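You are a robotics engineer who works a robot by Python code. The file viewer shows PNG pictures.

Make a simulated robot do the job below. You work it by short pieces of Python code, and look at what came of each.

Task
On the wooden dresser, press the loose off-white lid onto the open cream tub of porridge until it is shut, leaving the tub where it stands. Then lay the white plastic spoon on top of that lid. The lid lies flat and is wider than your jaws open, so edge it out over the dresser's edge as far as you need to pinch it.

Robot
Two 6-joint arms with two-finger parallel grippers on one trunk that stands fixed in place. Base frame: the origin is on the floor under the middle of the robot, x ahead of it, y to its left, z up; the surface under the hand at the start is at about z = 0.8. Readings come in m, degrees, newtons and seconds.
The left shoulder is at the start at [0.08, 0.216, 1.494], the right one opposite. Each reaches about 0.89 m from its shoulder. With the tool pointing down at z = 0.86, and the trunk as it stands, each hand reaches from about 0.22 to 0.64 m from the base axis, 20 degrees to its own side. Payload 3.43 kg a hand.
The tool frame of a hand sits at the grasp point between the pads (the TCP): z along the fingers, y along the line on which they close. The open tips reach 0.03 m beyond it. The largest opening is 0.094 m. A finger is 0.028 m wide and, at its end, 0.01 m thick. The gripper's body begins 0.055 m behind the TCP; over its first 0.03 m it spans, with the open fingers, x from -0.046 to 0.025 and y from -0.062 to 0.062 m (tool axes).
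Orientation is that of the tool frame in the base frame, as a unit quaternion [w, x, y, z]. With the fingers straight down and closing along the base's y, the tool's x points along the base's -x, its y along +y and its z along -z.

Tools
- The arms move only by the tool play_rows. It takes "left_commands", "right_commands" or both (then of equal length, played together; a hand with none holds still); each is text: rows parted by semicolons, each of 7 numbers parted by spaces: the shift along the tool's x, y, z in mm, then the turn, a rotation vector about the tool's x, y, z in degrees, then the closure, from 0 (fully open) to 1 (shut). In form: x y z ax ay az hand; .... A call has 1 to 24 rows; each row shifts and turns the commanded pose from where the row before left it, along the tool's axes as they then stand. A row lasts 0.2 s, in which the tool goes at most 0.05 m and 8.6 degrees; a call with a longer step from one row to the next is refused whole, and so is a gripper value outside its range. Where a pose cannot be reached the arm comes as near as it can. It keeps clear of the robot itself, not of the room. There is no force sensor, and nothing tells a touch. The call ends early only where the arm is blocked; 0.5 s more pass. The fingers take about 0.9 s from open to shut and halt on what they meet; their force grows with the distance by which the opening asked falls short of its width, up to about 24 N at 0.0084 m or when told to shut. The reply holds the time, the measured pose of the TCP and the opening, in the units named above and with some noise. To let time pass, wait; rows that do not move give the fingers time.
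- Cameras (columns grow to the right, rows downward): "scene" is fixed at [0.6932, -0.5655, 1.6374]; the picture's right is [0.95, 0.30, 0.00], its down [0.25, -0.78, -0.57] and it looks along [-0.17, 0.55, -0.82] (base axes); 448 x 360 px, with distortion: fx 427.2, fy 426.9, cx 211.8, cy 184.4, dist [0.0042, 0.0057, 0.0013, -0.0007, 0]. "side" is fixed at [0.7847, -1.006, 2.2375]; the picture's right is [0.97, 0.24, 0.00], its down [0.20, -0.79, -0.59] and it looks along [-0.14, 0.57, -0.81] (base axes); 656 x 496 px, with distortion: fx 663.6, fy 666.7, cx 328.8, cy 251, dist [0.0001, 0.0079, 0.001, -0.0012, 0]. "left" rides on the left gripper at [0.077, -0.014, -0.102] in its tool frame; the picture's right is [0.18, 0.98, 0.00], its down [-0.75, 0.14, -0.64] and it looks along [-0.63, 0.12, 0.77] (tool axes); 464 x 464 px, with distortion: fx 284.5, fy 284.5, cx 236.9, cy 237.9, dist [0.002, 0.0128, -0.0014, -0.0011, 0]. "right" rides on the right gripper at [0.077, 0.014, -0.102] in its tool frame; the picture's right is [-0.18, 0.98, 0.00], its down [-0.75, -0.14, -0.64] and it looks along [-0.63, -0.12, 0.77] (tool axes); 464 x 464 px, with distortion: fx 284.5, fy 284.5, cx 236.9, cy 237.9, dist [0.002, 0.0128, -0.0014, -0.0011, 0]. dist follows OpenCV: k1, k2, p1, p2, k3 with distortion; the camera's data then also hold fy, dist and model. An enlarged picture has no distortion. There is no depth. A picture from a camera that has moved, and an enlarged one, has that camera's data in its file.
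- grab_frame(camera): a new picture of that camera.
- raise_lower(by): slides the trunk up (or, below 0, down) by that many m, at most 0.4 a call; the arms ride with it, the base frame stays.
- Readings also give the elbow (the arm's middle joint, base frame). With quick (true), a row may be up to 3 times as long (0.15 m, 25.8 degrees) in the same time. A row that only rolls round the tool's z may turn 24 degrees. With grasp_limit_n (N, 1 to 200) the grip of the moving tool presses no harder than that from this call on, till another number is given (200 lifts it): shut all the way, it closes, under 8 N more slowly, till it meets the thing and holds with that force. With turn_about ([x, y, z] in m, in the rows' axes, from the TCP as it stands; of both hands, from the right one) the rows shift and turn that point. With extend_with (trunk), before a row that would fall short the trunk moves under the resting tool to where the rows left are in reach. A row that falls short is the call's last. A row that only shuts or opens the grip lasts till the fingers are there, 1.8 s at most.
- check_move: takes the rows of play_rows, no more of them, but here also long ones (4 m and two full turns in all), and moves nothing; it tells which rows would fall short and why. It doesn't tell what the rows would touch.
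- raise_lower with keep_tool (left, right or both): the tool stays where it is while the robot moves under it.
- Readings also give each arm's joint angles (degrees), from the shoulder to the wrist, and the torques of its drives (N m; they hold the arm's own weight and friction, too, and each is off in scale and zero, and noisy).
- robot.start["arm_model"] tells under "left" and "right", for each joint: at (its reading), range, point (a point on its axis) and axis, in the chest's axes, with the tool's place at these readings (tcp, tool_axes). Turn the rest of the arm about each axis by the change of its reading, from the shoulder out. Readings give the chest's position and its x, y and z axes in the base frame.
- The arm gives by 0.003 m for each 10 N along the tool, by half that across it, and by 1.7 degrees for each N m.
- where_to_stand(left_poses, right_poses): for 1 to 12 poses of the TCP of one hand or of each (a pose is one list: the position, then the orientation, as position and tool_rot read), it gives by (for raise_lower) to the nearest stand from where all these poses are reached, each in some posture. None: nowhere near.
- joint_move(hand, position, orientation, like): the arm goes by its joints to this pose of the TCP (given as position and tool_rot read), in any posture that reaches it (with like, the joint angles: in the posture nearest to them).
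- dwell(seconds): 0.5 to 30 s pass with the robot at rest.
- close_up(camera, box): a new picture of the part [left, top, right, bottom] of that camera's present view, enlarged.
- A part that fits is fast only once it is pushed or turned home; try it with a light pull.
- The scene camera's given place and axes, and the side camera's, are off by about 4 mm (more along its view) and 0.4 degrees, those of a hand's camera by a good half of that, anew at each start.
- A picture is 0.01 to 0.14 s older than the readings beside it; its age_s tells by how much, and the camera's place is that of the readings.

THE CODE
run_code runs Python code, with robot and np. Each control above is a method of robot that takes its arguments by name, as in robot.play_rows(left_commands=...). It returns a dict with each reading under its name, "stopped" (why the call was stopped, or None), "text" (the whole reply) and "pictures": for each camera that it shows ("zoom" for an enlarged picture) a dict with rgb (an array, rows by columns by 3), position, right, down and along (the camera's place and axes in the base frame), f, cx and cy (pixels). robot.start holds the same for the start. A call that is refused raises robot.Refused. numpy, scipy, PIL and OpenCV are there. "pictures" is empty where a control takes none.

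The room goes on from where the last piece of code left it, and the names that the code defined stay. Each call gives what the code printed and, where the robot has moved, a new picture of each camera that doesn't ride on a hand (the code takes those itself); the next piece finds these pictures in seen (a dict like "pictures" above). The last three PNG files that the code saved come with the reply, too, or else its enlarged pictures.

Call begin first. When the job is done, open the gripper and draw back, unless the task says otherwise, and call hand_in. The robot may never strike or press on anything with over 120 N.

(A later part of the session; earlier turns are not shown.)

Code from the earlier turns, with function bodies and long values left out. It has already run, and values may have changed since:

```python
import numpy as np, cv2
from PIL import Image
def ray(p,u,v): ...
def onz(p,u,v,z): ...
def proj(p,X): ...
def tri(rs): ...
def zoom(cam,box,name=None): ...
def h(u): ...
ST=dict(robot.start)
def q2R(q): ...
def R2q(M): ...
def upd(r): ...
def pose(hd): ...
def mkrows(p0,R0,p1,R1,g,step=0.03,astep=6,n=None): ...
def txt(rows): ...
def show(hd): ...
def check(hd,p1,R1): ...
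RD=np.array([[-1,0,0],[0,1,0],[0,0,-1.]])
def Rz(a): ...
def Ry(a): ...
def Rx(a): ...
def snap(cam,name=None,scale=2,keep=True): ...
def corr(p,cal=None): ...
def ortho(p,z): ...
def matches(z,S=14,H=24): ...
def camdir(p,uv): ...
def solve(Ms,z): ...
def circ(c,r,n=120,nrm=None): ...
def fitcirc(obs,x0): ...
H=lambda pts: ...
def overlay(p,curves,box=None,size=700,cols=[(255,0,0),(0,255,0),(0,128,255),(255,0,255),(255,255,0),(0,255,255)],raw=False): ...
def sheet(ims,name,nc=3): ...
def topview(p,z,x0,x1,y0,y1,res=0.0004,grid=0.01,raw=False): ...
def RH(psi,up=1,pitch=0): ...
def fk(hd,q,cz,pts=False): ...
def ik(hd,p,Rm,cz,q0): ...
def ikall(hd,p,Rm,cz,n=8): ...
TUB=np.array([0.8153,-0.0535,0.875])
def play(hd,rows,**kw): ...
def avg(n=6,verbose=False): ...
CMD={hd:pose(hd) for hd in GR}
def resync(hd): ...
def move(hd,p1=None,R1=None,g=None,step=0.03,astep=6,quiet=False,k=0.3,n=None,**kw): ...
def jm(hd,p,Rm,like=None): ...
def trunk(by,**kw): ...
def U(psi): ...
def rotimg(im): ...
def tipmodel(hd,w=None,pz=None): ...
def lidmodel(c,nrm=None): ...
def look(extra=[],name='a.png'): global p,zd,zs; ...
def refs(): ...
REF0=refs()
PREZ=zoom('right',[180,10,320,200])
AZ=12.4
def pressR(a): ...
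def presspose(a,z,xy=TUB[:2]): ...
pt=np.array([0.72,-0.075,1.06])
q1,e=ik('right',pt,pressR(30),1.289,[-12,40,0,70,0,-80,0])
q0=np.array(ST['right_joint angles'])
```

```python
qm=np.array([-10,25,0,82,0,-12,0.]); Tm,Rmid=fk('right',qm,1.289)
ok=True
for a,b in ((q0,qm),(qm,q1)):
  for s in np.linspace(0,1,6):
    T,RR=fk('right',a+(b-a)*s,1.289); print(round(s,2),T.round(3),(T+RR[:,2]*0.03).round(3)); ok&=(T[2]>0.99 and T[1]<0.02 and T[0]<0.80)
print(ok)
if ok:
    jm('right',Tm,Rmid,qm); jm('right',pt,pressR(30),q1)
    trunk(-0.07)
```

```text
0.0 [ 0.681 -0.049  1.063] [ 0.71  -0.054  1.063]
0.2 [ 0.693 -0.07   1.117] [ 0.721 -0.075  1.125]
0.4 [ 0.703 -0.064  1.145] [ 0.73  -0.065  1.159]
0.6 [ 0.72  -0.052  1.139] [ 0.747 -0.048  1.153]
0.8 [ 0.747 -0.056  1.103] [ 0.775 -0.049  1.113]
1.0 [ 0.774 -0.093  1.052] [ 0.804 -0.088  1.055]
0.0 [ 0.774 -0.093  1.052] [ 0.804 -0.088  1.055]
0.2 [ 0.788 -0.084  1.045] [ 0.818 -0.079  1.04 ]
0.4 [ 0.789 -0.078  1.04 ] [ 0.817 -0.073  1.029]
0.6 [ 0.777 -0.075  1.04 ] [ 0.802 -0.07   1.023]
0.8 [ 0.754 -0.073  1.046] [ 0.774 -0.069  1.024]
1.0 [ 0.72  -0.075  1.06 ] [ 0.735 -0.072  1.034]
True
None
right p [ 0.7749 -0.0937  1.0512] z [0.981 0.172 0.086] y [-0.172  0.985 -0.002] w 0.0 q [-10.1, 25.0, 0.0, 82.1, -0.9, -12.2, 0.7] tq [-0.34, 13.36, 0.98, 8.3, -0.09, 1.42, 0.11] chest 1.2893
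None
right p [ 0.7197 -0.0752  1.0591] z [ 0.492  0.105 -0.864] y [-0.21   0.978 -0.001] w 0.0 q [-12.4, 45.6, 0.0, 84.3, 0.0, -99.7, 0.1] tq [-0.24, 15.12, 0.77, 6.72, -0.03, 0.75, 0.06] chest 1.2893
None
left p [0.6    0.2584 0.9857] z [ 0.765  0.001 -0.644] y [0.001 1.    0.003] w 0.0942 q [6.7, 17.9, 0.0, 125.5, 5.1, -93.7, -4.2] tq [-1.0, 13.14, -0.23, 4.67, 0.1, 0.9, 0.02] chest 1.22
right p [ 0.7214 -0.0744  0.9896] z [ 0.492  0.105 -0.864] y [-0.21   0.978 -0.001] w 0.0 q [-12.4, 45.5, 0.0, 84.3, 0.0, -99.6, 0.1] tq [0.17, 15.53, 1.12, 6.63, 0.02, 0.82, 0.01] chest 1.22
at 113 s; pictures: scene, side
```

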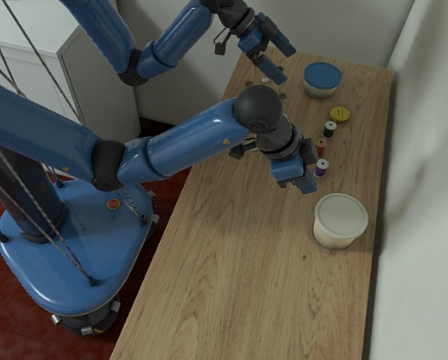

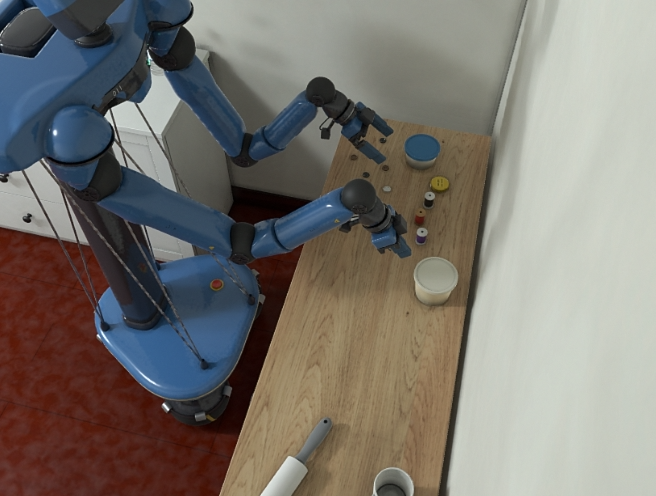

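```python
RP=pressR(30)
move('right',presspose(30,0.93),RP,step=0.02)
move('right',presspose(30,0.893),RP,step=0.008)
move('right',presspose(30,0.883),RP,step=0.003)
avg(6); show('right'); TQ0=np.array(ST['right_joint torques'])
def tipf(hd='right'):
    P,Rm=pose(hd); T,RR=fk(hd,ST[hd+'_joint angles'],ST['chest position'][2]); c=np.array([0.012,0,0.029])
    return (P+Rm@c).round(4),(T+RR@c).round(4)
def force(hd='right',tq0=None):
    q=np.array(ST[hd+'_joint angles']); cz=ST['chest position'][2]; c=np.array([0.012,0,0.029]); idx=[0,1,3,4,5]
    f=lambda q:(lambda T,RR:T+RR@c)(*fk(hd,q,cz))
    J=np.stack([(f(q+0.01*np.eye(7)[i])-f(q))/np.radians(0.01) for i in idx],0)
    d=(np.array(ST[hd+'_joint torques'])-(TQ0 if tq0 is None else tq0))[idx]; w=np.array([1,1,1,4,4.])
    return np.linalg.lstsq(J*w[:,None],d*w,rcond=None)[0].round(1)
print(tipf())
p=snap('right'); a,b=refs()
sheet([p['rgb'],a['rgb'],b['rgb']],'a.png')
```

```text
right p [ 0.8104 -0.0538  0.9609] z [ 0.486  0.108 -0.867] y [-0.218  0.976 -0.001] w 0.0 q [-12.4, 60.2, 0.0, 48.5, 0.1, -78.9, -0.2] tq [0.26, 18.14, 1.29, 7.56, 0.0, 0.86, 0.0] chest 1.2199
right p [ 0.8113 -0.0539  0.9251] z [ 0.487  0.11  -0.866] y [-0.218  0.976  0.001] w 0.0 q [-12.4, 58.5, 0.0, 45.6, 0.2, -74.2, -0.2] tq [0.33, 18.03, 1.17, 7.71, 0.08, 0.77, 0.06] chest 1.22
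right p [ 0.8103 -0.0547  0.9142] z [ 0.487  0.11  -0.866] y [-0.218  0.976  0.001] w 0.0 q [-12.4, 58.0, 0.0, 44.6, 0.1, -72.8, -0.2] tq [0.42, 18.68, 0.88, 8.08, 0.08, 0.79, 0.01] chest 1.2199
right p [ 0.8103 -0.0547  0.9143] z [ 0.487  0.11  -0.866] y [-0.218  0.976  0.001] w 0.0 q [-12.4, 58.0, 0.0, 44.6, 0.1, -72.8, -0.2] tq [0.35, 17.8, 1.03, 8.23, 0.01, 0.72, 0.04] chest 1.2199
(array([ 0.8143, -0.0538,  0.8832]), array([ 0.8129, -0.054 ,  0.8838]))
at 121 s; pictures: scene, side, a.png
```

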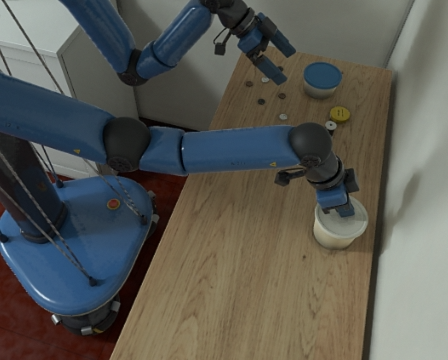

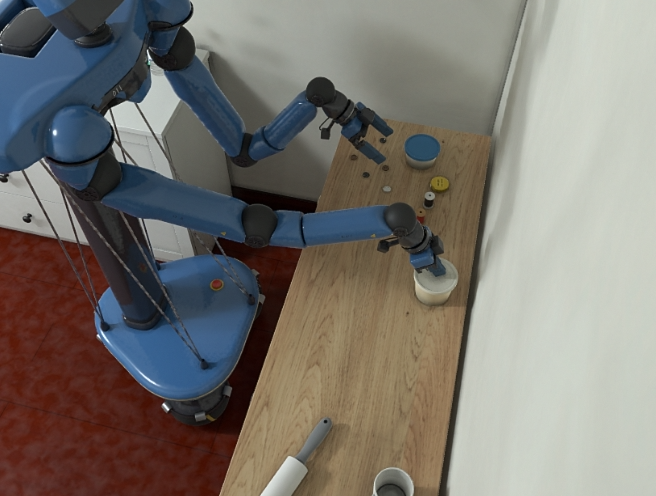

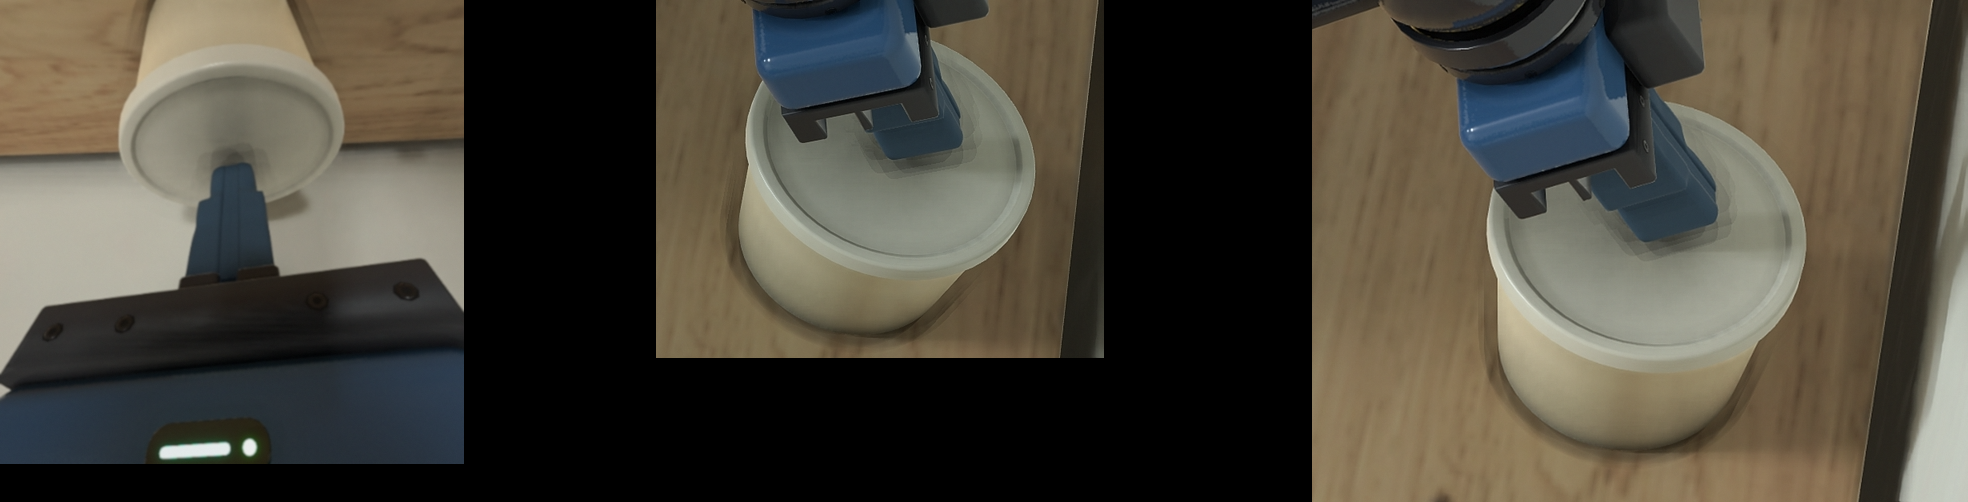

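```python
def shift(a,b,box):
    g=lambda x:cv2.cvtColor(x['rgb'],cv2.COLOR_RGB2GRAY).astype(np.float32)
    A,B=g(a),g(b); l,t,r,bt=box; S=14
    m=cv2.matchTemplate(B[t-S:bt+S,l-S:r+S],A[t:bt,l:r],cv2.TM_CCOEFF_NORMED); k,j=np.unravel_index(m.argmax(),m.shape)
    k=min(max(k,1),2*S-1); j=min(max(j,1),2*S-1)
    return (round(float(j-S+.5*(m[k,j-1]-m[k,j+1])/(m[k,j-1]-2*m[k,j]+m[k,j+1])),2),round(float(k-S+.5*(m[k-1,j]-m[k+1,j])/(m[k-1,j]-2*m[k,j]+m[k+1,j])),2))
def lidshift():
    b=zoom('side',[392,243,478,313]); return 'lid',shift(REF0[1],b,(215,290,470,385)),'tub',shift(REF0[1],b,(180,395,420,475))
def pstep(d):
    move('right',CMD['right'][0]+d,k=0,quiet=True,step=0.001); avg(2)
    F=force(); print('cmd',(CMD['right'][0]+RP@[0.012,0,0.029]).round(4),'tip',*tipf(),'F',F,*lidshift()); return F
for i in range(10):
    F=pstep(np.array([0.0003,0,-0.002]))
    if np.linalg.norm(F)>18: break
a,b=refs(); sheet([REF0[1]['rgb'],b['rgb']],'a.png',2)
```

```text
cmd [ 0.8153 -0.0536  0.881 ] tip [ 0.8134 -0.0538  0.882 ] [ 0.8126 -0.0536  0.8823] F [-0.3  0.   0.5] lid (0.05, 0.26) tub (-0.09, 0.05)
cmd [ 0.8156 -0.0536  0.879 ] tip [ 0.8144 -0.0537  0.8812] [ 0.8142 -0.0537  0.8815] F [-0.4  0.  -1.8] lid (1.49, 0.31) tub (1.0, 0.14)
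!! off by [-1.6 -0.1  4.1] [-0.1 -0.1 -0.1]
cmd [ 0.8159 -0.0536  0.877 ] tip [ 0.8144 -0.0537  0.8811] [ 0.8146 -0.0536  0.8802] F [ 0.3  0.4 -4.3] lid (1.58, 0.25) tub (1.03, 0.13)
!! off by [-1.9 -0.1  6. ] [-0.1 -0.2 -0.1]
cmd [ 0.8162 -0.0536  0.875 ] tip [ 0.8144 -0.0536  0.881 ] [ 0.815  -0.0535  0.8802] F [ 0.3  0.4 -6.3] lid (1.71, 0.19) tub (1.07, 0.11)
!! off by [-2.  -0.   7.9] [-0.1 -0.3 -0.1]
cmd [ 0.8165 -0.0536  0.873 ] tip [ 0.8146 -0.0536  0.8809] [ 0.8158 -0.0539  0.8797] F [ 1.3 -0.5 -8.1] lid (2.37, 0.36) tub (1.65, 0.15)
!! off by [-2.3 -0.1  9.8] [-0.1 -0.4 -0. ]
cmd [ 0.8168 -0.0536  0.871 ] tip [ 0.8147 -0.0536  0.8808] [ 0.8155 -0.0534  0.8786] F [ 0.5  0.9 -8.9] lid (2.46, 0.27) tub (1.71, 0.14)
!! off by [-2.5  0.1 11.8] [ 0.  -0.3 -0.2]
cmd [ 0.8171 -0.0536  0.869 ] tip [ 0.8148 -0.0535  0.8808] [ 0.8167 -0.0531  0.8796] F [  3.1   1.6 -11.7] lid (2.84, 0.13) tub (2.01, 0.09)
!! off by [-1.8  0.6 13.4] [ 0.  -0.4 -0.2]
cmd [ 0.8174 -0.0536  0.867 ] tip [ 0.8159 -0.053   0.8804] [ 0.8174 -0.053   0.8785] F [  2.4   1.4 -13.7] lid (5.48, 0.19) tub (4.52, 0.11)
!! off by [-2.1  0.6 15.4] [ 0.  -0.6 -0.2]
cmd [ 0.8177 -0.0536  0.865 ] tip [ 0.816  -0.0529  0.8804] [ 0.8178 -0.0529  0.878 ] F [  3.    2.1 -15.8] lid (5.88, 0.13) tub (4.79, 0.06)
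!! off by [-2.3  0.7 17.4] [ 0.1 -0.7 -0.2]
cmd [ 0.818  -0.0536  0.863 ] tip [ 0.8161 -0.0529  0.8803] [ 0.8179 -0.0529  0.8761] F [  3.2   2.2 -17.9] lid (6.21, 0.09) tub (5.15, -0.01)
at 140 s; pictures: scene, side, a.png
```

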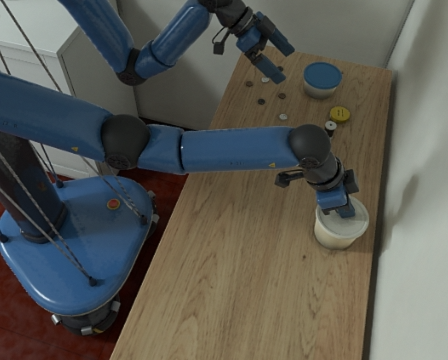

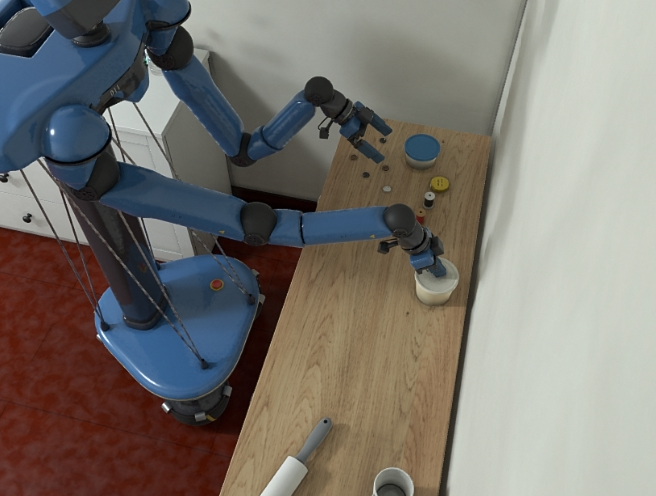

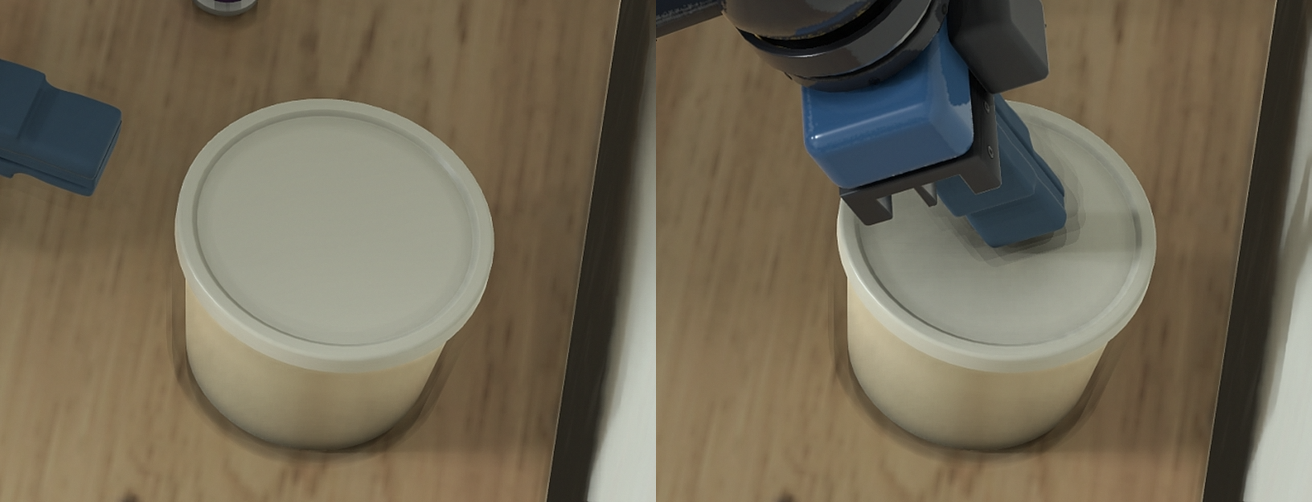

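```python
import io,contextlib
def pstep(d):
    with contextlib.redirect_stdout(io.StringIO()) as s: r=move('right',CMD['right'][0]+d,k=0,quiet=True,step=0.0015)
    if 'STOP' in s.getvalue(): print(s.getvalue())
    avg(2)
    F=force(); print('cmd',(CMD['right'][0]+RP@[0.012,0,0.029]).round(4),'tip',*tipf(),'F',F,*lidshift()); return F,('STOP' in s.getvalue())
for i in range(9):
    lat=np.clip(-F[:2]*0.0002,-0.0007,0.0007)
    F,st=pstep(np.r_[lat,-0.003])
    if np.linalg.norm(F)>33 or st: break
a,b=refs(); sheet([REF0[1]['rgb'],b['rgb']],'a.png',2)
```

```text
cmd [ 0.8174 -0.054   0.86  ] tip [ 0.8162 -0.0528  0.8804] [ 0.8183 -0.0538  0.8761] F [  2.   -0.  -19.3] lid (6.37, 0.16) tub (5.38, -0.01)
cmd [ 0.817 -0.054  0.857] tip [ 0.8163 -0.0528  0.8803] [ 0.8189 -0.053   0.8759] F [  2.2   2.4 -23.1] lid (6.66, 0.05) tub (5.63, -0.03)
cmd [ 0.8165 -0.0545  0.854 ] tip [ 0.8163 -0.0527  0.8803] [ 0.8195 -0.0529  0.8763] F [  0.6   2.  -26.2] lid (6.84, 0.04) tub (5.83, -0.09)
cmd [ 0.8164 -0.0549  0.851 ] tip [ 0.8163 -0.0527  0.8802] [ 0.82   -0.0534  0.876 ] F [  1.3   0.4 -28.6] lid (7.01, 0.08) tub (6.0, -0.1)
cmd [ 0.8161 -0.055   0.848 ] tip [ 0.8165 -0.0527  0.8803] [ 0.8205 -0.0533  0.8743] F [ -0.3   0.1 -32.1] lid (7.13, 0.1) tub (6.19, -0.11)
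cmd [ 0.8162 -0.055   0.845 ] tip [ 0.8164 -0.0527  0.8802] [ 0.8209 -0.0532  0.8739] F [  0.    0.4 -34.2] lid (7.28, 0.12) tub (6.35, -0.11)
at 150 s; pictures: scene, side, a.png
```

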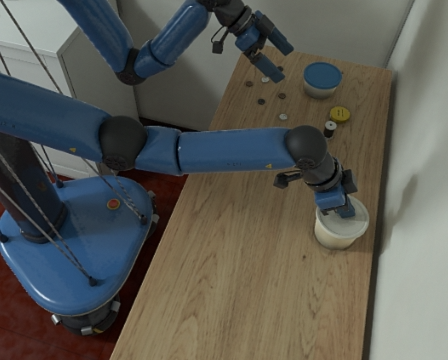

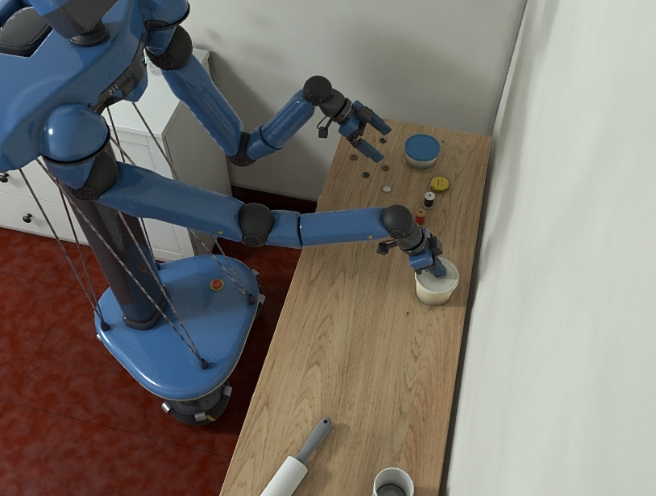

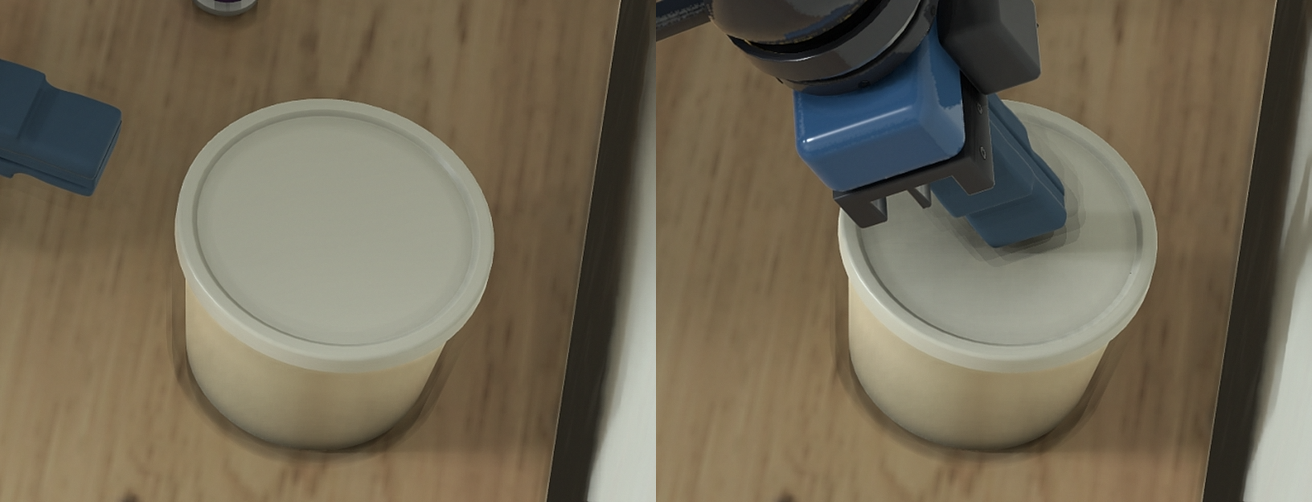

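```python
with contextlib.redirect_stdout(io.StringIO()):
    move('right',presspose(30,0.868,[0.8165,-0.054]),RP,k=0,step=0.003)
move('right',presspose(30,0.886,[0.8160,-0.0535]),RP,k=0,step=0.003)
move('right',presspose(30,0.93,[0.81,-0.0535]),RP,step=0.015)
print(lidshift())
move('right',[0.73,-0.075,1.0],pressR(35),step=0.02)
print(lidshift())
REF1=refs(); sheet([REF0[1]['rgb'],REF1[1]['rgb'],REF0[0]['rgb'],REF1[0]['rgb']],'a.png',2)
cz=ST['chest position'][2]; print(cz)
q0=np.array(ST['right_joint angles'])
for up in (1,-1):
  for ps in (-10,12,35):
    print(up,ps,[q.round(0) for q in ikall('right',TUB-U(ps)*0.09+[0,0,-0.01],RH(ps,up),cz)])
```

```text
right p [ 0.8106 -0.0535  0.92  ] z [ 0.486  0.108 -0.867] y [-0.218  0.976 -0.001] w 0.0 q [-12.4, 58.4, 0.0, 44.9, 0.2, -73.4, -0.3] tq [0.51, 17.75, 1.06, 7.93, -0.02, 0.82, -0.01] chest 1.2194
right p [ 0.8042 -0.0527  0.963 ] z [ 0.486  0.108 -0.867] y [-0.218  0.976 -0.001] w 0.0 q [-12.7, 58.9, 0.0, 51.8, 0.0, -80.7, 0.1] tq [0.59, 17.87, 1.18, 7.79, 0.11, 0.81, 0.01] chest 1.2194
('lid', (6.58, -0.57), 'tub', (6.06, -0.15))
right p [ 0.7287 -0.0743  1.0012] z [ 0.559  0.119 -0.821] y [-0.21   0.978 -0.001] w 0.0 q [-12.4, 44.9, 0.0, 86.1, -0.2, -96.0, 0.1] tq [0.89, 16.14, 1.09, 6.92, 0.11, 0.73, 0.0] chest 1.2195
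('lid', (6.66, -0.64), 'tub', (6.08, -0.11))
1.2195
1 -10 [array([-26.,  23.,   0.,  67.,  90.,  36.,  -0.])]
1 12 [array([-13.,  17.,   0.,  77., -12.,  -3., 102.])]
1 35 [array([  1.,  23.,   0.,  67.,  90., -36.,   0.])]
-1 -10 [array([-26.,  23.,   0.,  67., -90., -36.,  -0.])]
-1 12 [array([-13.,  17.,   0.,  77., -12.,  -3., -78.]), array([-13.,  17.,   0.,  77., 164.,   3., 106.])]
-1 35 [array([  1.,  23.,   0.,  67., -90.,  36.,   0.])]
at 157 s; pictures: scene, side, a.png
```

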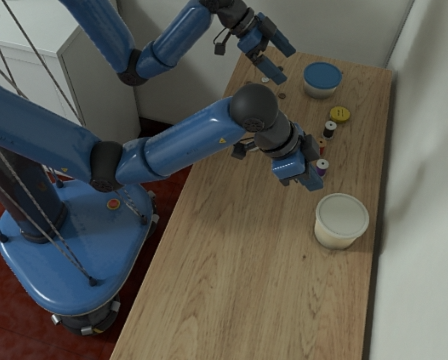

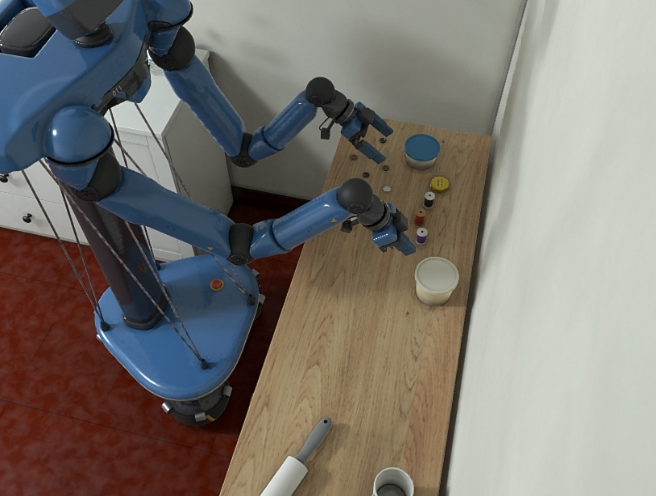

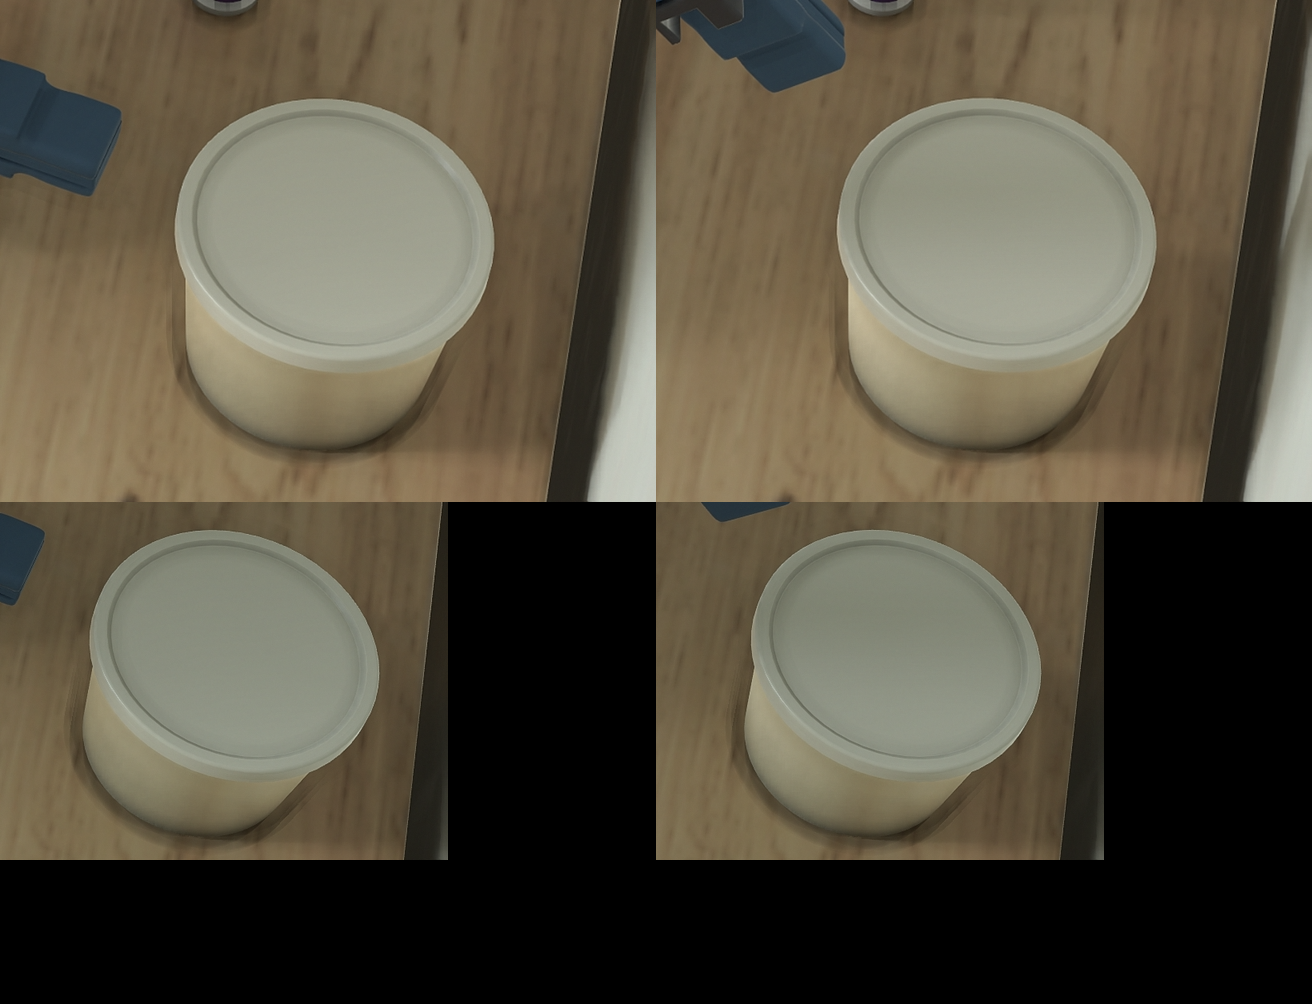

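```python
TUB2=TUB+[0.0020,0.0005,0]
trunk(0.07)
jm('right',Tm,Rmid,qm)
pa=np.array([0.68,-0.05,0.99]); qa,e=ik('right',pa,RH(-10),1.289,[-26,18,0,85,105,40,-20]); print(qa,e)
for s in np.linspace(0,1,6): print(fk('right',qm+(qa-qm)*s,1.289)[0].round(3))
jm('right',pa,RH(-10),qa)
move('right',TUB2-U(-10)*(0.029+0.054+0.03)+[0,0,0.03],RH(-10),g=0.70,step=0.02)
move('right',TUB2-U(-10)*(0.029+0.054+0.03)+[0,0,0.003],RH(-10),step=0.008)
move('right',TUB2-U(-10)*(0.029+0.054+0.005)+[0,0,0.003],RH(-10),step=0.005)
avg(1); show('right')
POST=snap('right'); POSTZ=zoom('right',[170,20,330,250]); POSTZ['cam']='right'
Image.fromarray(rotimg(cv2.resize(POSTZ['rgb'],None,fx=2.4,fy=2.4,interpolation=cv2.INTER_CUBIC))).save('a.png')
Image.fromarray(rotimg(overlay(POST,[circ(TUB2,0.051,60)]+lidmodel(TUB2+[0,0,-0.002]),box=[170,20,330,250],size=700))).save('b.png')
```

```text
None
left p [0.5998 0.2587 1.0554] z [ 0.765  0.003 -0.644] y [0.    1.    0.004] w 0.0942 q [6.7, 18.0, 0.0, 125.5, 5.1, -93.8, -4.2] tq [-0.92, 14.08, -0.33, 5.03, 0.11, 0.71, 0.06] chest 1.2865
right p [ 0.729  -0.0748  1.0701] z [ 0.561  0.119 -0.819] y [-0.21   0.978 -0.002] w 0.0 q [-12.3, 45.2, 0.0, 86.0, -0.1, -96.3, 0.0] tq [0.11, 15.81, 1.0, 7.1, -0.02, 0.73, 0.05] chest 1.2865
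Traceback (most recent call last):
  File "code37", line 4, in <module>
    jm('right',Tm,Rmid,qm)
    ~~^^^^^^^^^^^^^^^^^^^^
  File "code17", line 18, in jm
    r=_jm(hd,p,Rm,like); resync(hd); return r
  File "code14", line 4, in jm
    r=upd(robot.joint_move(hand=hd,position=[float(x) for x in p],orientation=R2q(Rm),**kw)); print(r['stopped']); show(hd); return r
          ~~~~~~~~~~~~~~~~^^^^^^^^^^^^^^^^^^^^^^^^^^^^^^^^^^^^^^^^^^^^^^^^^^^^^^^^^^^^^^^^^
Refused: it found no way there; nothing moved
at 158 s; pictures: scene, side
```

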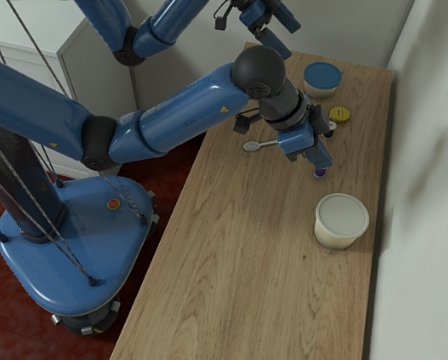

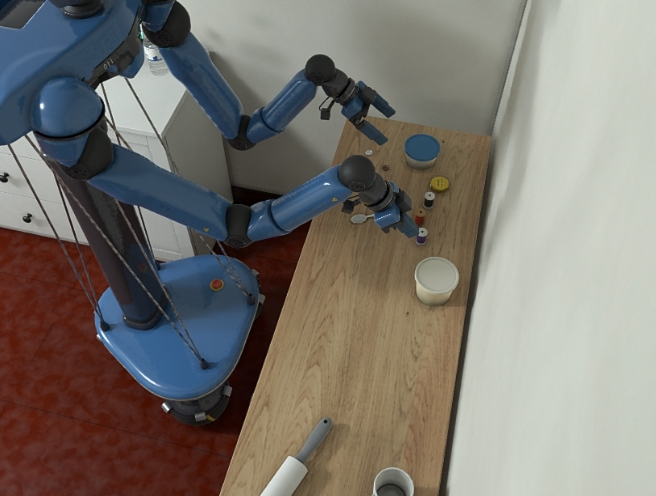

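```python
qm=np.array([-10,22,0,84,0,-18,0.]); Tm,Rmid=fk('right',qm,1.2865); print(Tm,check('right',Tm,Rmid))
move('right',Tm,Rmid)
pa=np.array([0.68,-0.05,0.99]); qa,e=ik('right',pa,RH(-10),1.2865,[-26,18,0,85,105,40,-20]); print(qa,e)
for s in np.linspace(0,1,6): print(fk('right',qm+(qa-qm)*s,1.2865)[0].round(3))
jm('right',pa,RH(-10),qa)
```

```text
[ 0.75952716 -0.09564945  1.00961902] every row is in reach
right p [ 0.7597 -0.0949  1.0101] z [ 0.983  0.179 -0.04 ] y [-0.179  0.984  0.002] w 0.0 q [-10.0, 22.0, 0.0, 84.4, 1.1, -18.5, -0.9] tq [0.94, 11.76, 1.13, 8.52, -0.05, 1.22, 0.03] chest 1.2865
[-26.7899563   15.02974948   0.          89.4568437  108.5150116
  39.17511112 -23.34802145] 2.538339591957876e-12
[ 0.76  -0.096  1.01 ]
[ 0.739 -0.05   1.045]
[ 0.719 -0.036  1.072]
[ 0.704 -0.043  1.075]
[ 0.694 -0.053  1.046]
[ 0.68 -0.05  0.99]
None
right p [ 0.6795 -0.0512  0.9912] z [ 0.985 -0.172  0.001] y [-0.001 -0.003  1.   ] w 0.0 q [-26.8, 15.0, 0.0, 89.7, 108.7, 39.2, -23.4] tq [-0.11, 10.69, 1.42, 8.22, -0.9, -0.18, 0.0] chest 1.2865
at 164 s; pictures: scene, side
```

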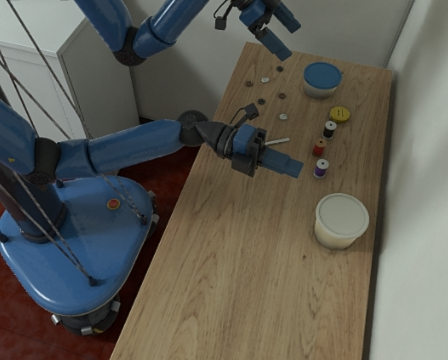

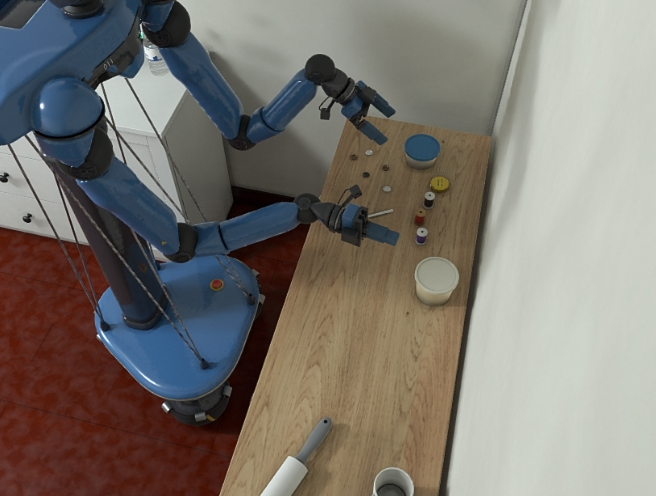

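```python
move('right',TUB2-U(-10)*(0.029+0.054+0.03)+[0,0,0.03],RH(-10),g=0.70,step=0.02)
move('right',TUB2-U(-10)*(0.029+0.054+0.03)+[0,0,0.003],RH(-10),step=0.008)
move('right',TUB2-U(-10)*(0.029+0.054+0.005)+[0,0,0.003],RH(-10),step=0.005)
avg(1); show('right')
POST=snap('right'); POSTZ=zoom('right',[170,20,330,250]); POSTZ['cam']='right'
Image.fromarray(rotimg(cv2.resize(POSTZ['rgb'],None,fx=2.4,fy=2.4,interpolation=cv2.INTER_CUBIC))).save('a.png')
Image.fromarray(rotimg(overlay(POST,[circ(TUB2,0.051,60)]+lidmodel(TUB2+[0,0,-0.002]),box=[170,20,330,250],size=700))).save('b.png')
```

```text
right p [ 0.707  -0.0349  0.904 ] z [ 0.985 -0.172  0.001] y [-0.001 -0.003  1.   ] w 0.0282 q [-27.1, 20.5, 0.0, 66.1, 85.5, 37.2, 5.8] tq [0.18, 12.09, 0.95, 8.47, -0.94, 0.23, 0.07] chest 1.2865
right p [ 0.706  -0.0338  0.8762] z [ 0.985 -0.172  0.008] y [-0.006  0.008  1.   ] w 0.0282 q [-27.3, 21.8, 0.0, 58.8, 77.5, 38.4, 15.3] tq [0.71, 11.95, 1.03, 8.66, -0.7, 0.36, -0.03] chest 1.2865
right p [ 0.731  -0.0379  0.8776] z [ 0.985 -0.173 -0.002] y [ 0.002 -0.     1.   ] w 0.0282 q [-25.5, 26.1, 0.0, 52.5, 75.1, 37.0, 18.6] tq [-0.5, 13.14, 0.77, 8.42, -0.8, 0.57, 0.03] chest 1.2865
right p [ 0.7311 -0.0375  0.8781] z [ 0.985 -0.173 -0.002] y [ 0.002 -0.     1.   ] w 0.0282 q [-25.5, 26.2, 0.0, 52.5, 75.0, 37.0, 18.6] tq [0.09, 12.98, 1.39, 8.24, -0.78, 0.49, 0.03] chest 1.2865
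at 168 s; pictures: scene, side, a.png, b.png
```

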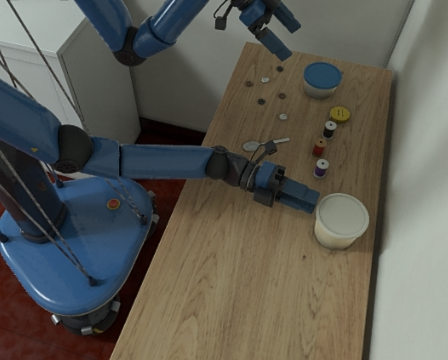

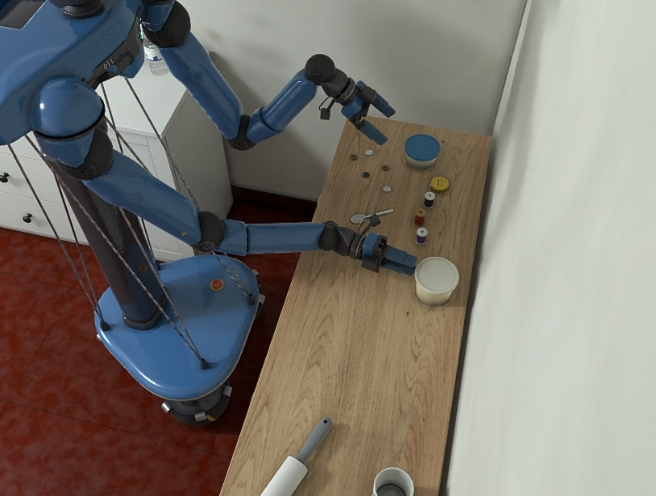

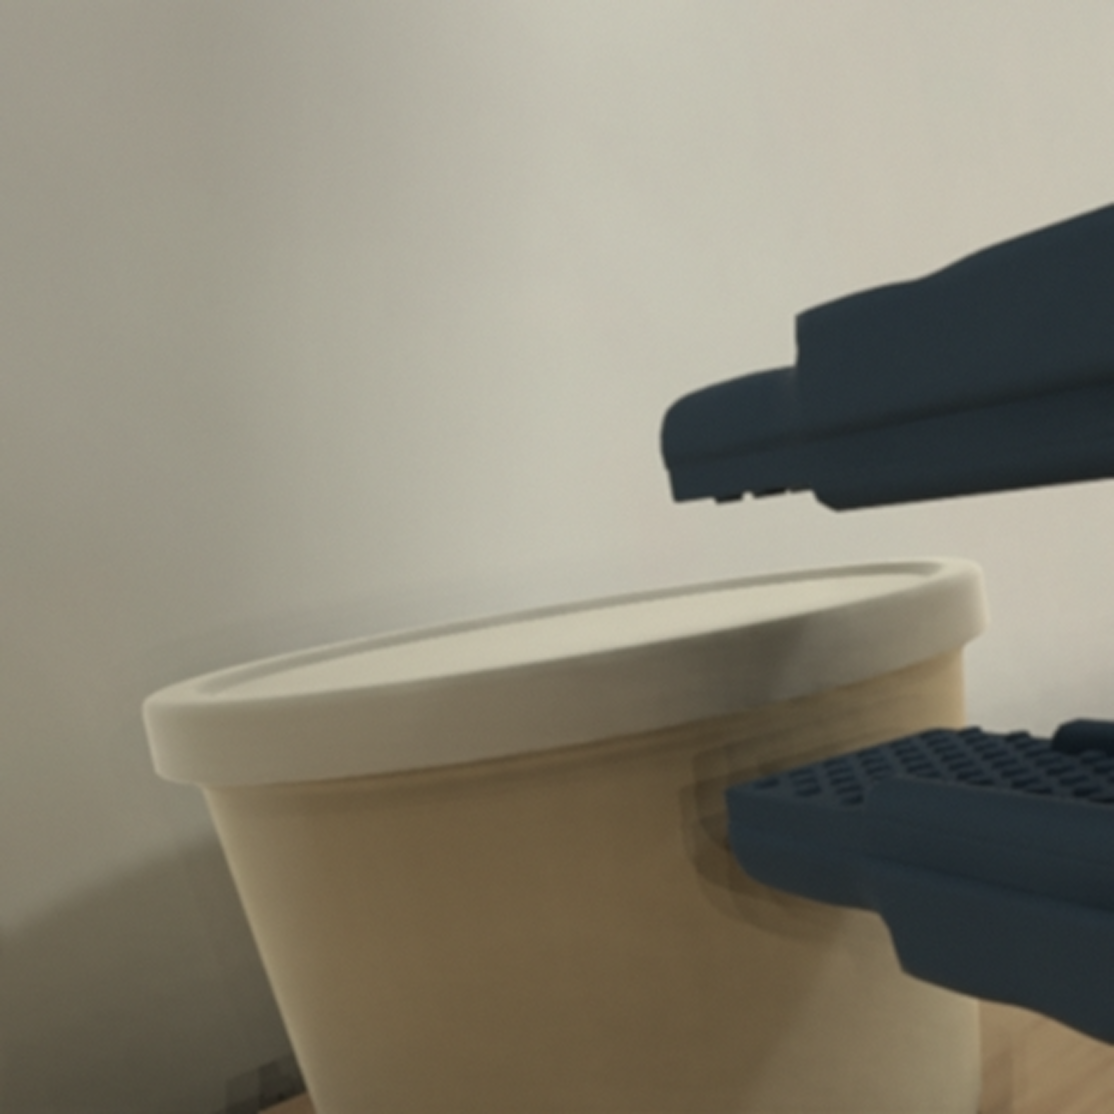

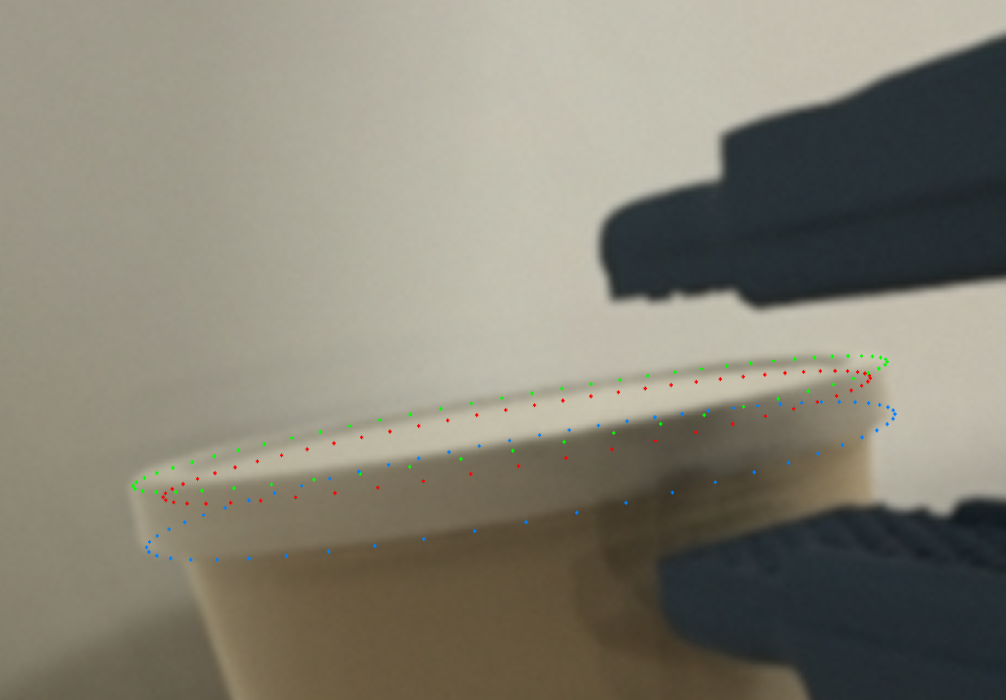

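```python
move('right',TUB2-U(-10)*(0.029+0.0518)+[0,0,0.003],RH(-10),step=0.002)
avg(3); TQ0=np.array(ST['right_joint torques'])
def hz():
    z=zoom('right',[190,20,400,270]); return rotimg(cv2.resize(z['rgb'],None,fx=1.5,fy=1.5,interpolation=cv2.INTER_CUBIC))
R2=zoom('side',[392,243,478,313]); ims=[hz()]
def sh2():
    b=zoom('side',[392,243,478,313]); return 'lid',shift(R2,b,(215,290,480,385)),'tub',shift(R2,b,(175,300,205,400)),shift(R2,b,(180,395,300,475))
for i in range(6):
    move('right',CMD['right'][0]+[0,0,0.0015],k=0,quiet=True,n=2); avg(2)
    s=sh2(); print(CMD['right'][0].round(4),pose('right')[0].round(4),force(),*s); ims.append(hz())
    if abs(s[1][1])>2.0 or abs(s[1][0])>3: break
sheet([ims[0],ims[-1]],'a.png',2)
```

```text
right p [ 0.7381 -0.0373  0.8781] z [ 0.985 -0.173 -0.002] y [ 0.002 -0.     1.   ] w 0.0282 q [-25.0, 27.6, 0.0, 50.4, 73.8, 36.8, 20.1] tq [-0.73, 13.45, 1.07, 8.09, -0.84, 0.63, 0.09] chest 1.2865
[ 0.7378 -0.0385  0.8795] [ 0.7382 -0.0378  0.88  ] [-0.2  0.3  0.2] lid (0.0, 0.01) tub (0.01, -0.0) (0.01, -0.01)
[ 0.7378 -0.0385  0.881 ] [ 0.7366 -0.0382  0.8802] [-0.4  0.3  0. ] lid (0.0, 0.01) tub (0.01, 0.01) (0.01, -0.01)
[ 0.7378 -0.0385  0.8825] [ 0.7382 -0.0383  0.8824] [-0.2  0.   0. ] lid (0.0, 0.01) tub (0.01, -0.01) (0.02, -0.01)
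[ 0.7378 -0.0385  0.884 ] [ 0.7389 -0.0385  0.8837] [-0.2  0.1  0.5] lid (0.02, 0.01) tub (0.01, 0.01) (0.01, -0.0)
[ 0.7378 -0.0385  0.8855] [ 0.74   -0.0372  0.885 ] [-1.4  0.4  1.9] lid (1.61, -0.25) tub (0.11, -0.29) (0.53, 0.17)
[ 0.7378 -0.0385  0.887 ] [ 0.7386 -0.0373  0.8867] [-0.   0.2  1.3] lid (3.0, -2.29) tub (-3.09, -1.52) (-1.13, -1.88)
at 180 s; pictures: scene, side, a.png
```

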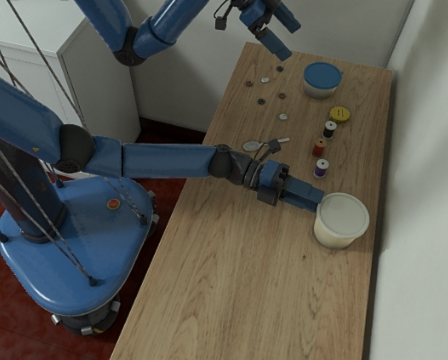

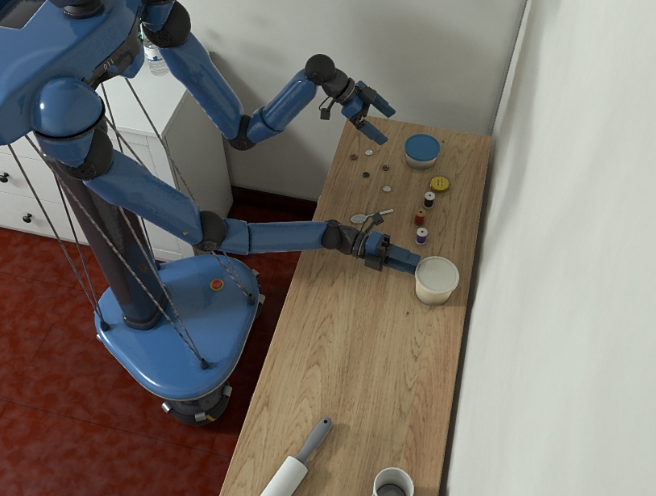

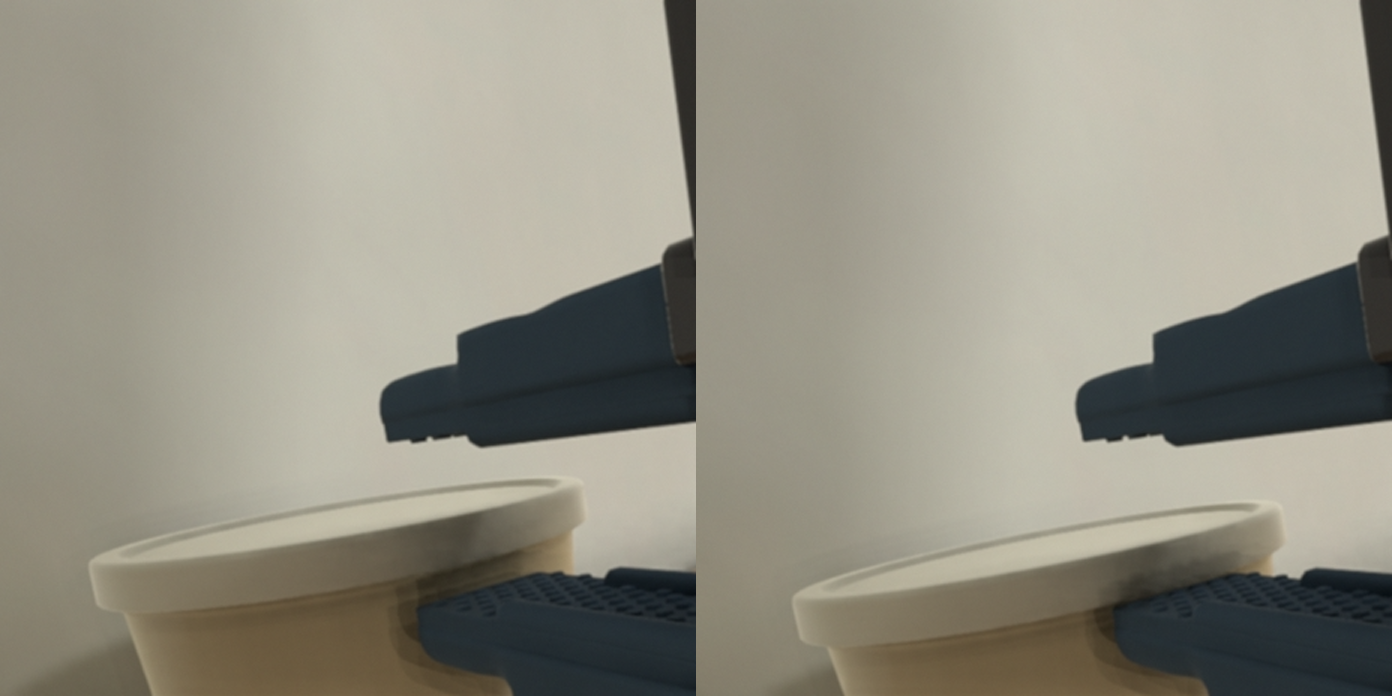

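```python
move('right',CMD['right'][0]+[0,0,0.0015],k=0,quiet=True,n=2); avg(4); print(pose('right')[0],force(),*sh2())
b=zoom('side',[392,243,478,313])
d=np.clip(128+4*(b['rgb'].astype(int).mean(2)-R2['rgb'].astype(int).mean(2)),0,255).astype(np.uint8)
sheet([b['rgb'],np.dstack([d]*3)],'a.png',2)
z=zoom('right',[110,20,290,260]); Image.fromarray(rotimg(cv2.resize(z['rgb'],None,fx=2.4,fy=2.4,interpolation=cv2.INTER_CUBIC))).save('b.png')
```

```text
[ 0.7374   -0.0377    0.888625] [-0.4  0.1  1.3] lid (8.24, -1.97) tub (-1.91, -2.11) (0.42, -2.42)
at 183 s; pictures: scene, side, a.png, b.png
```

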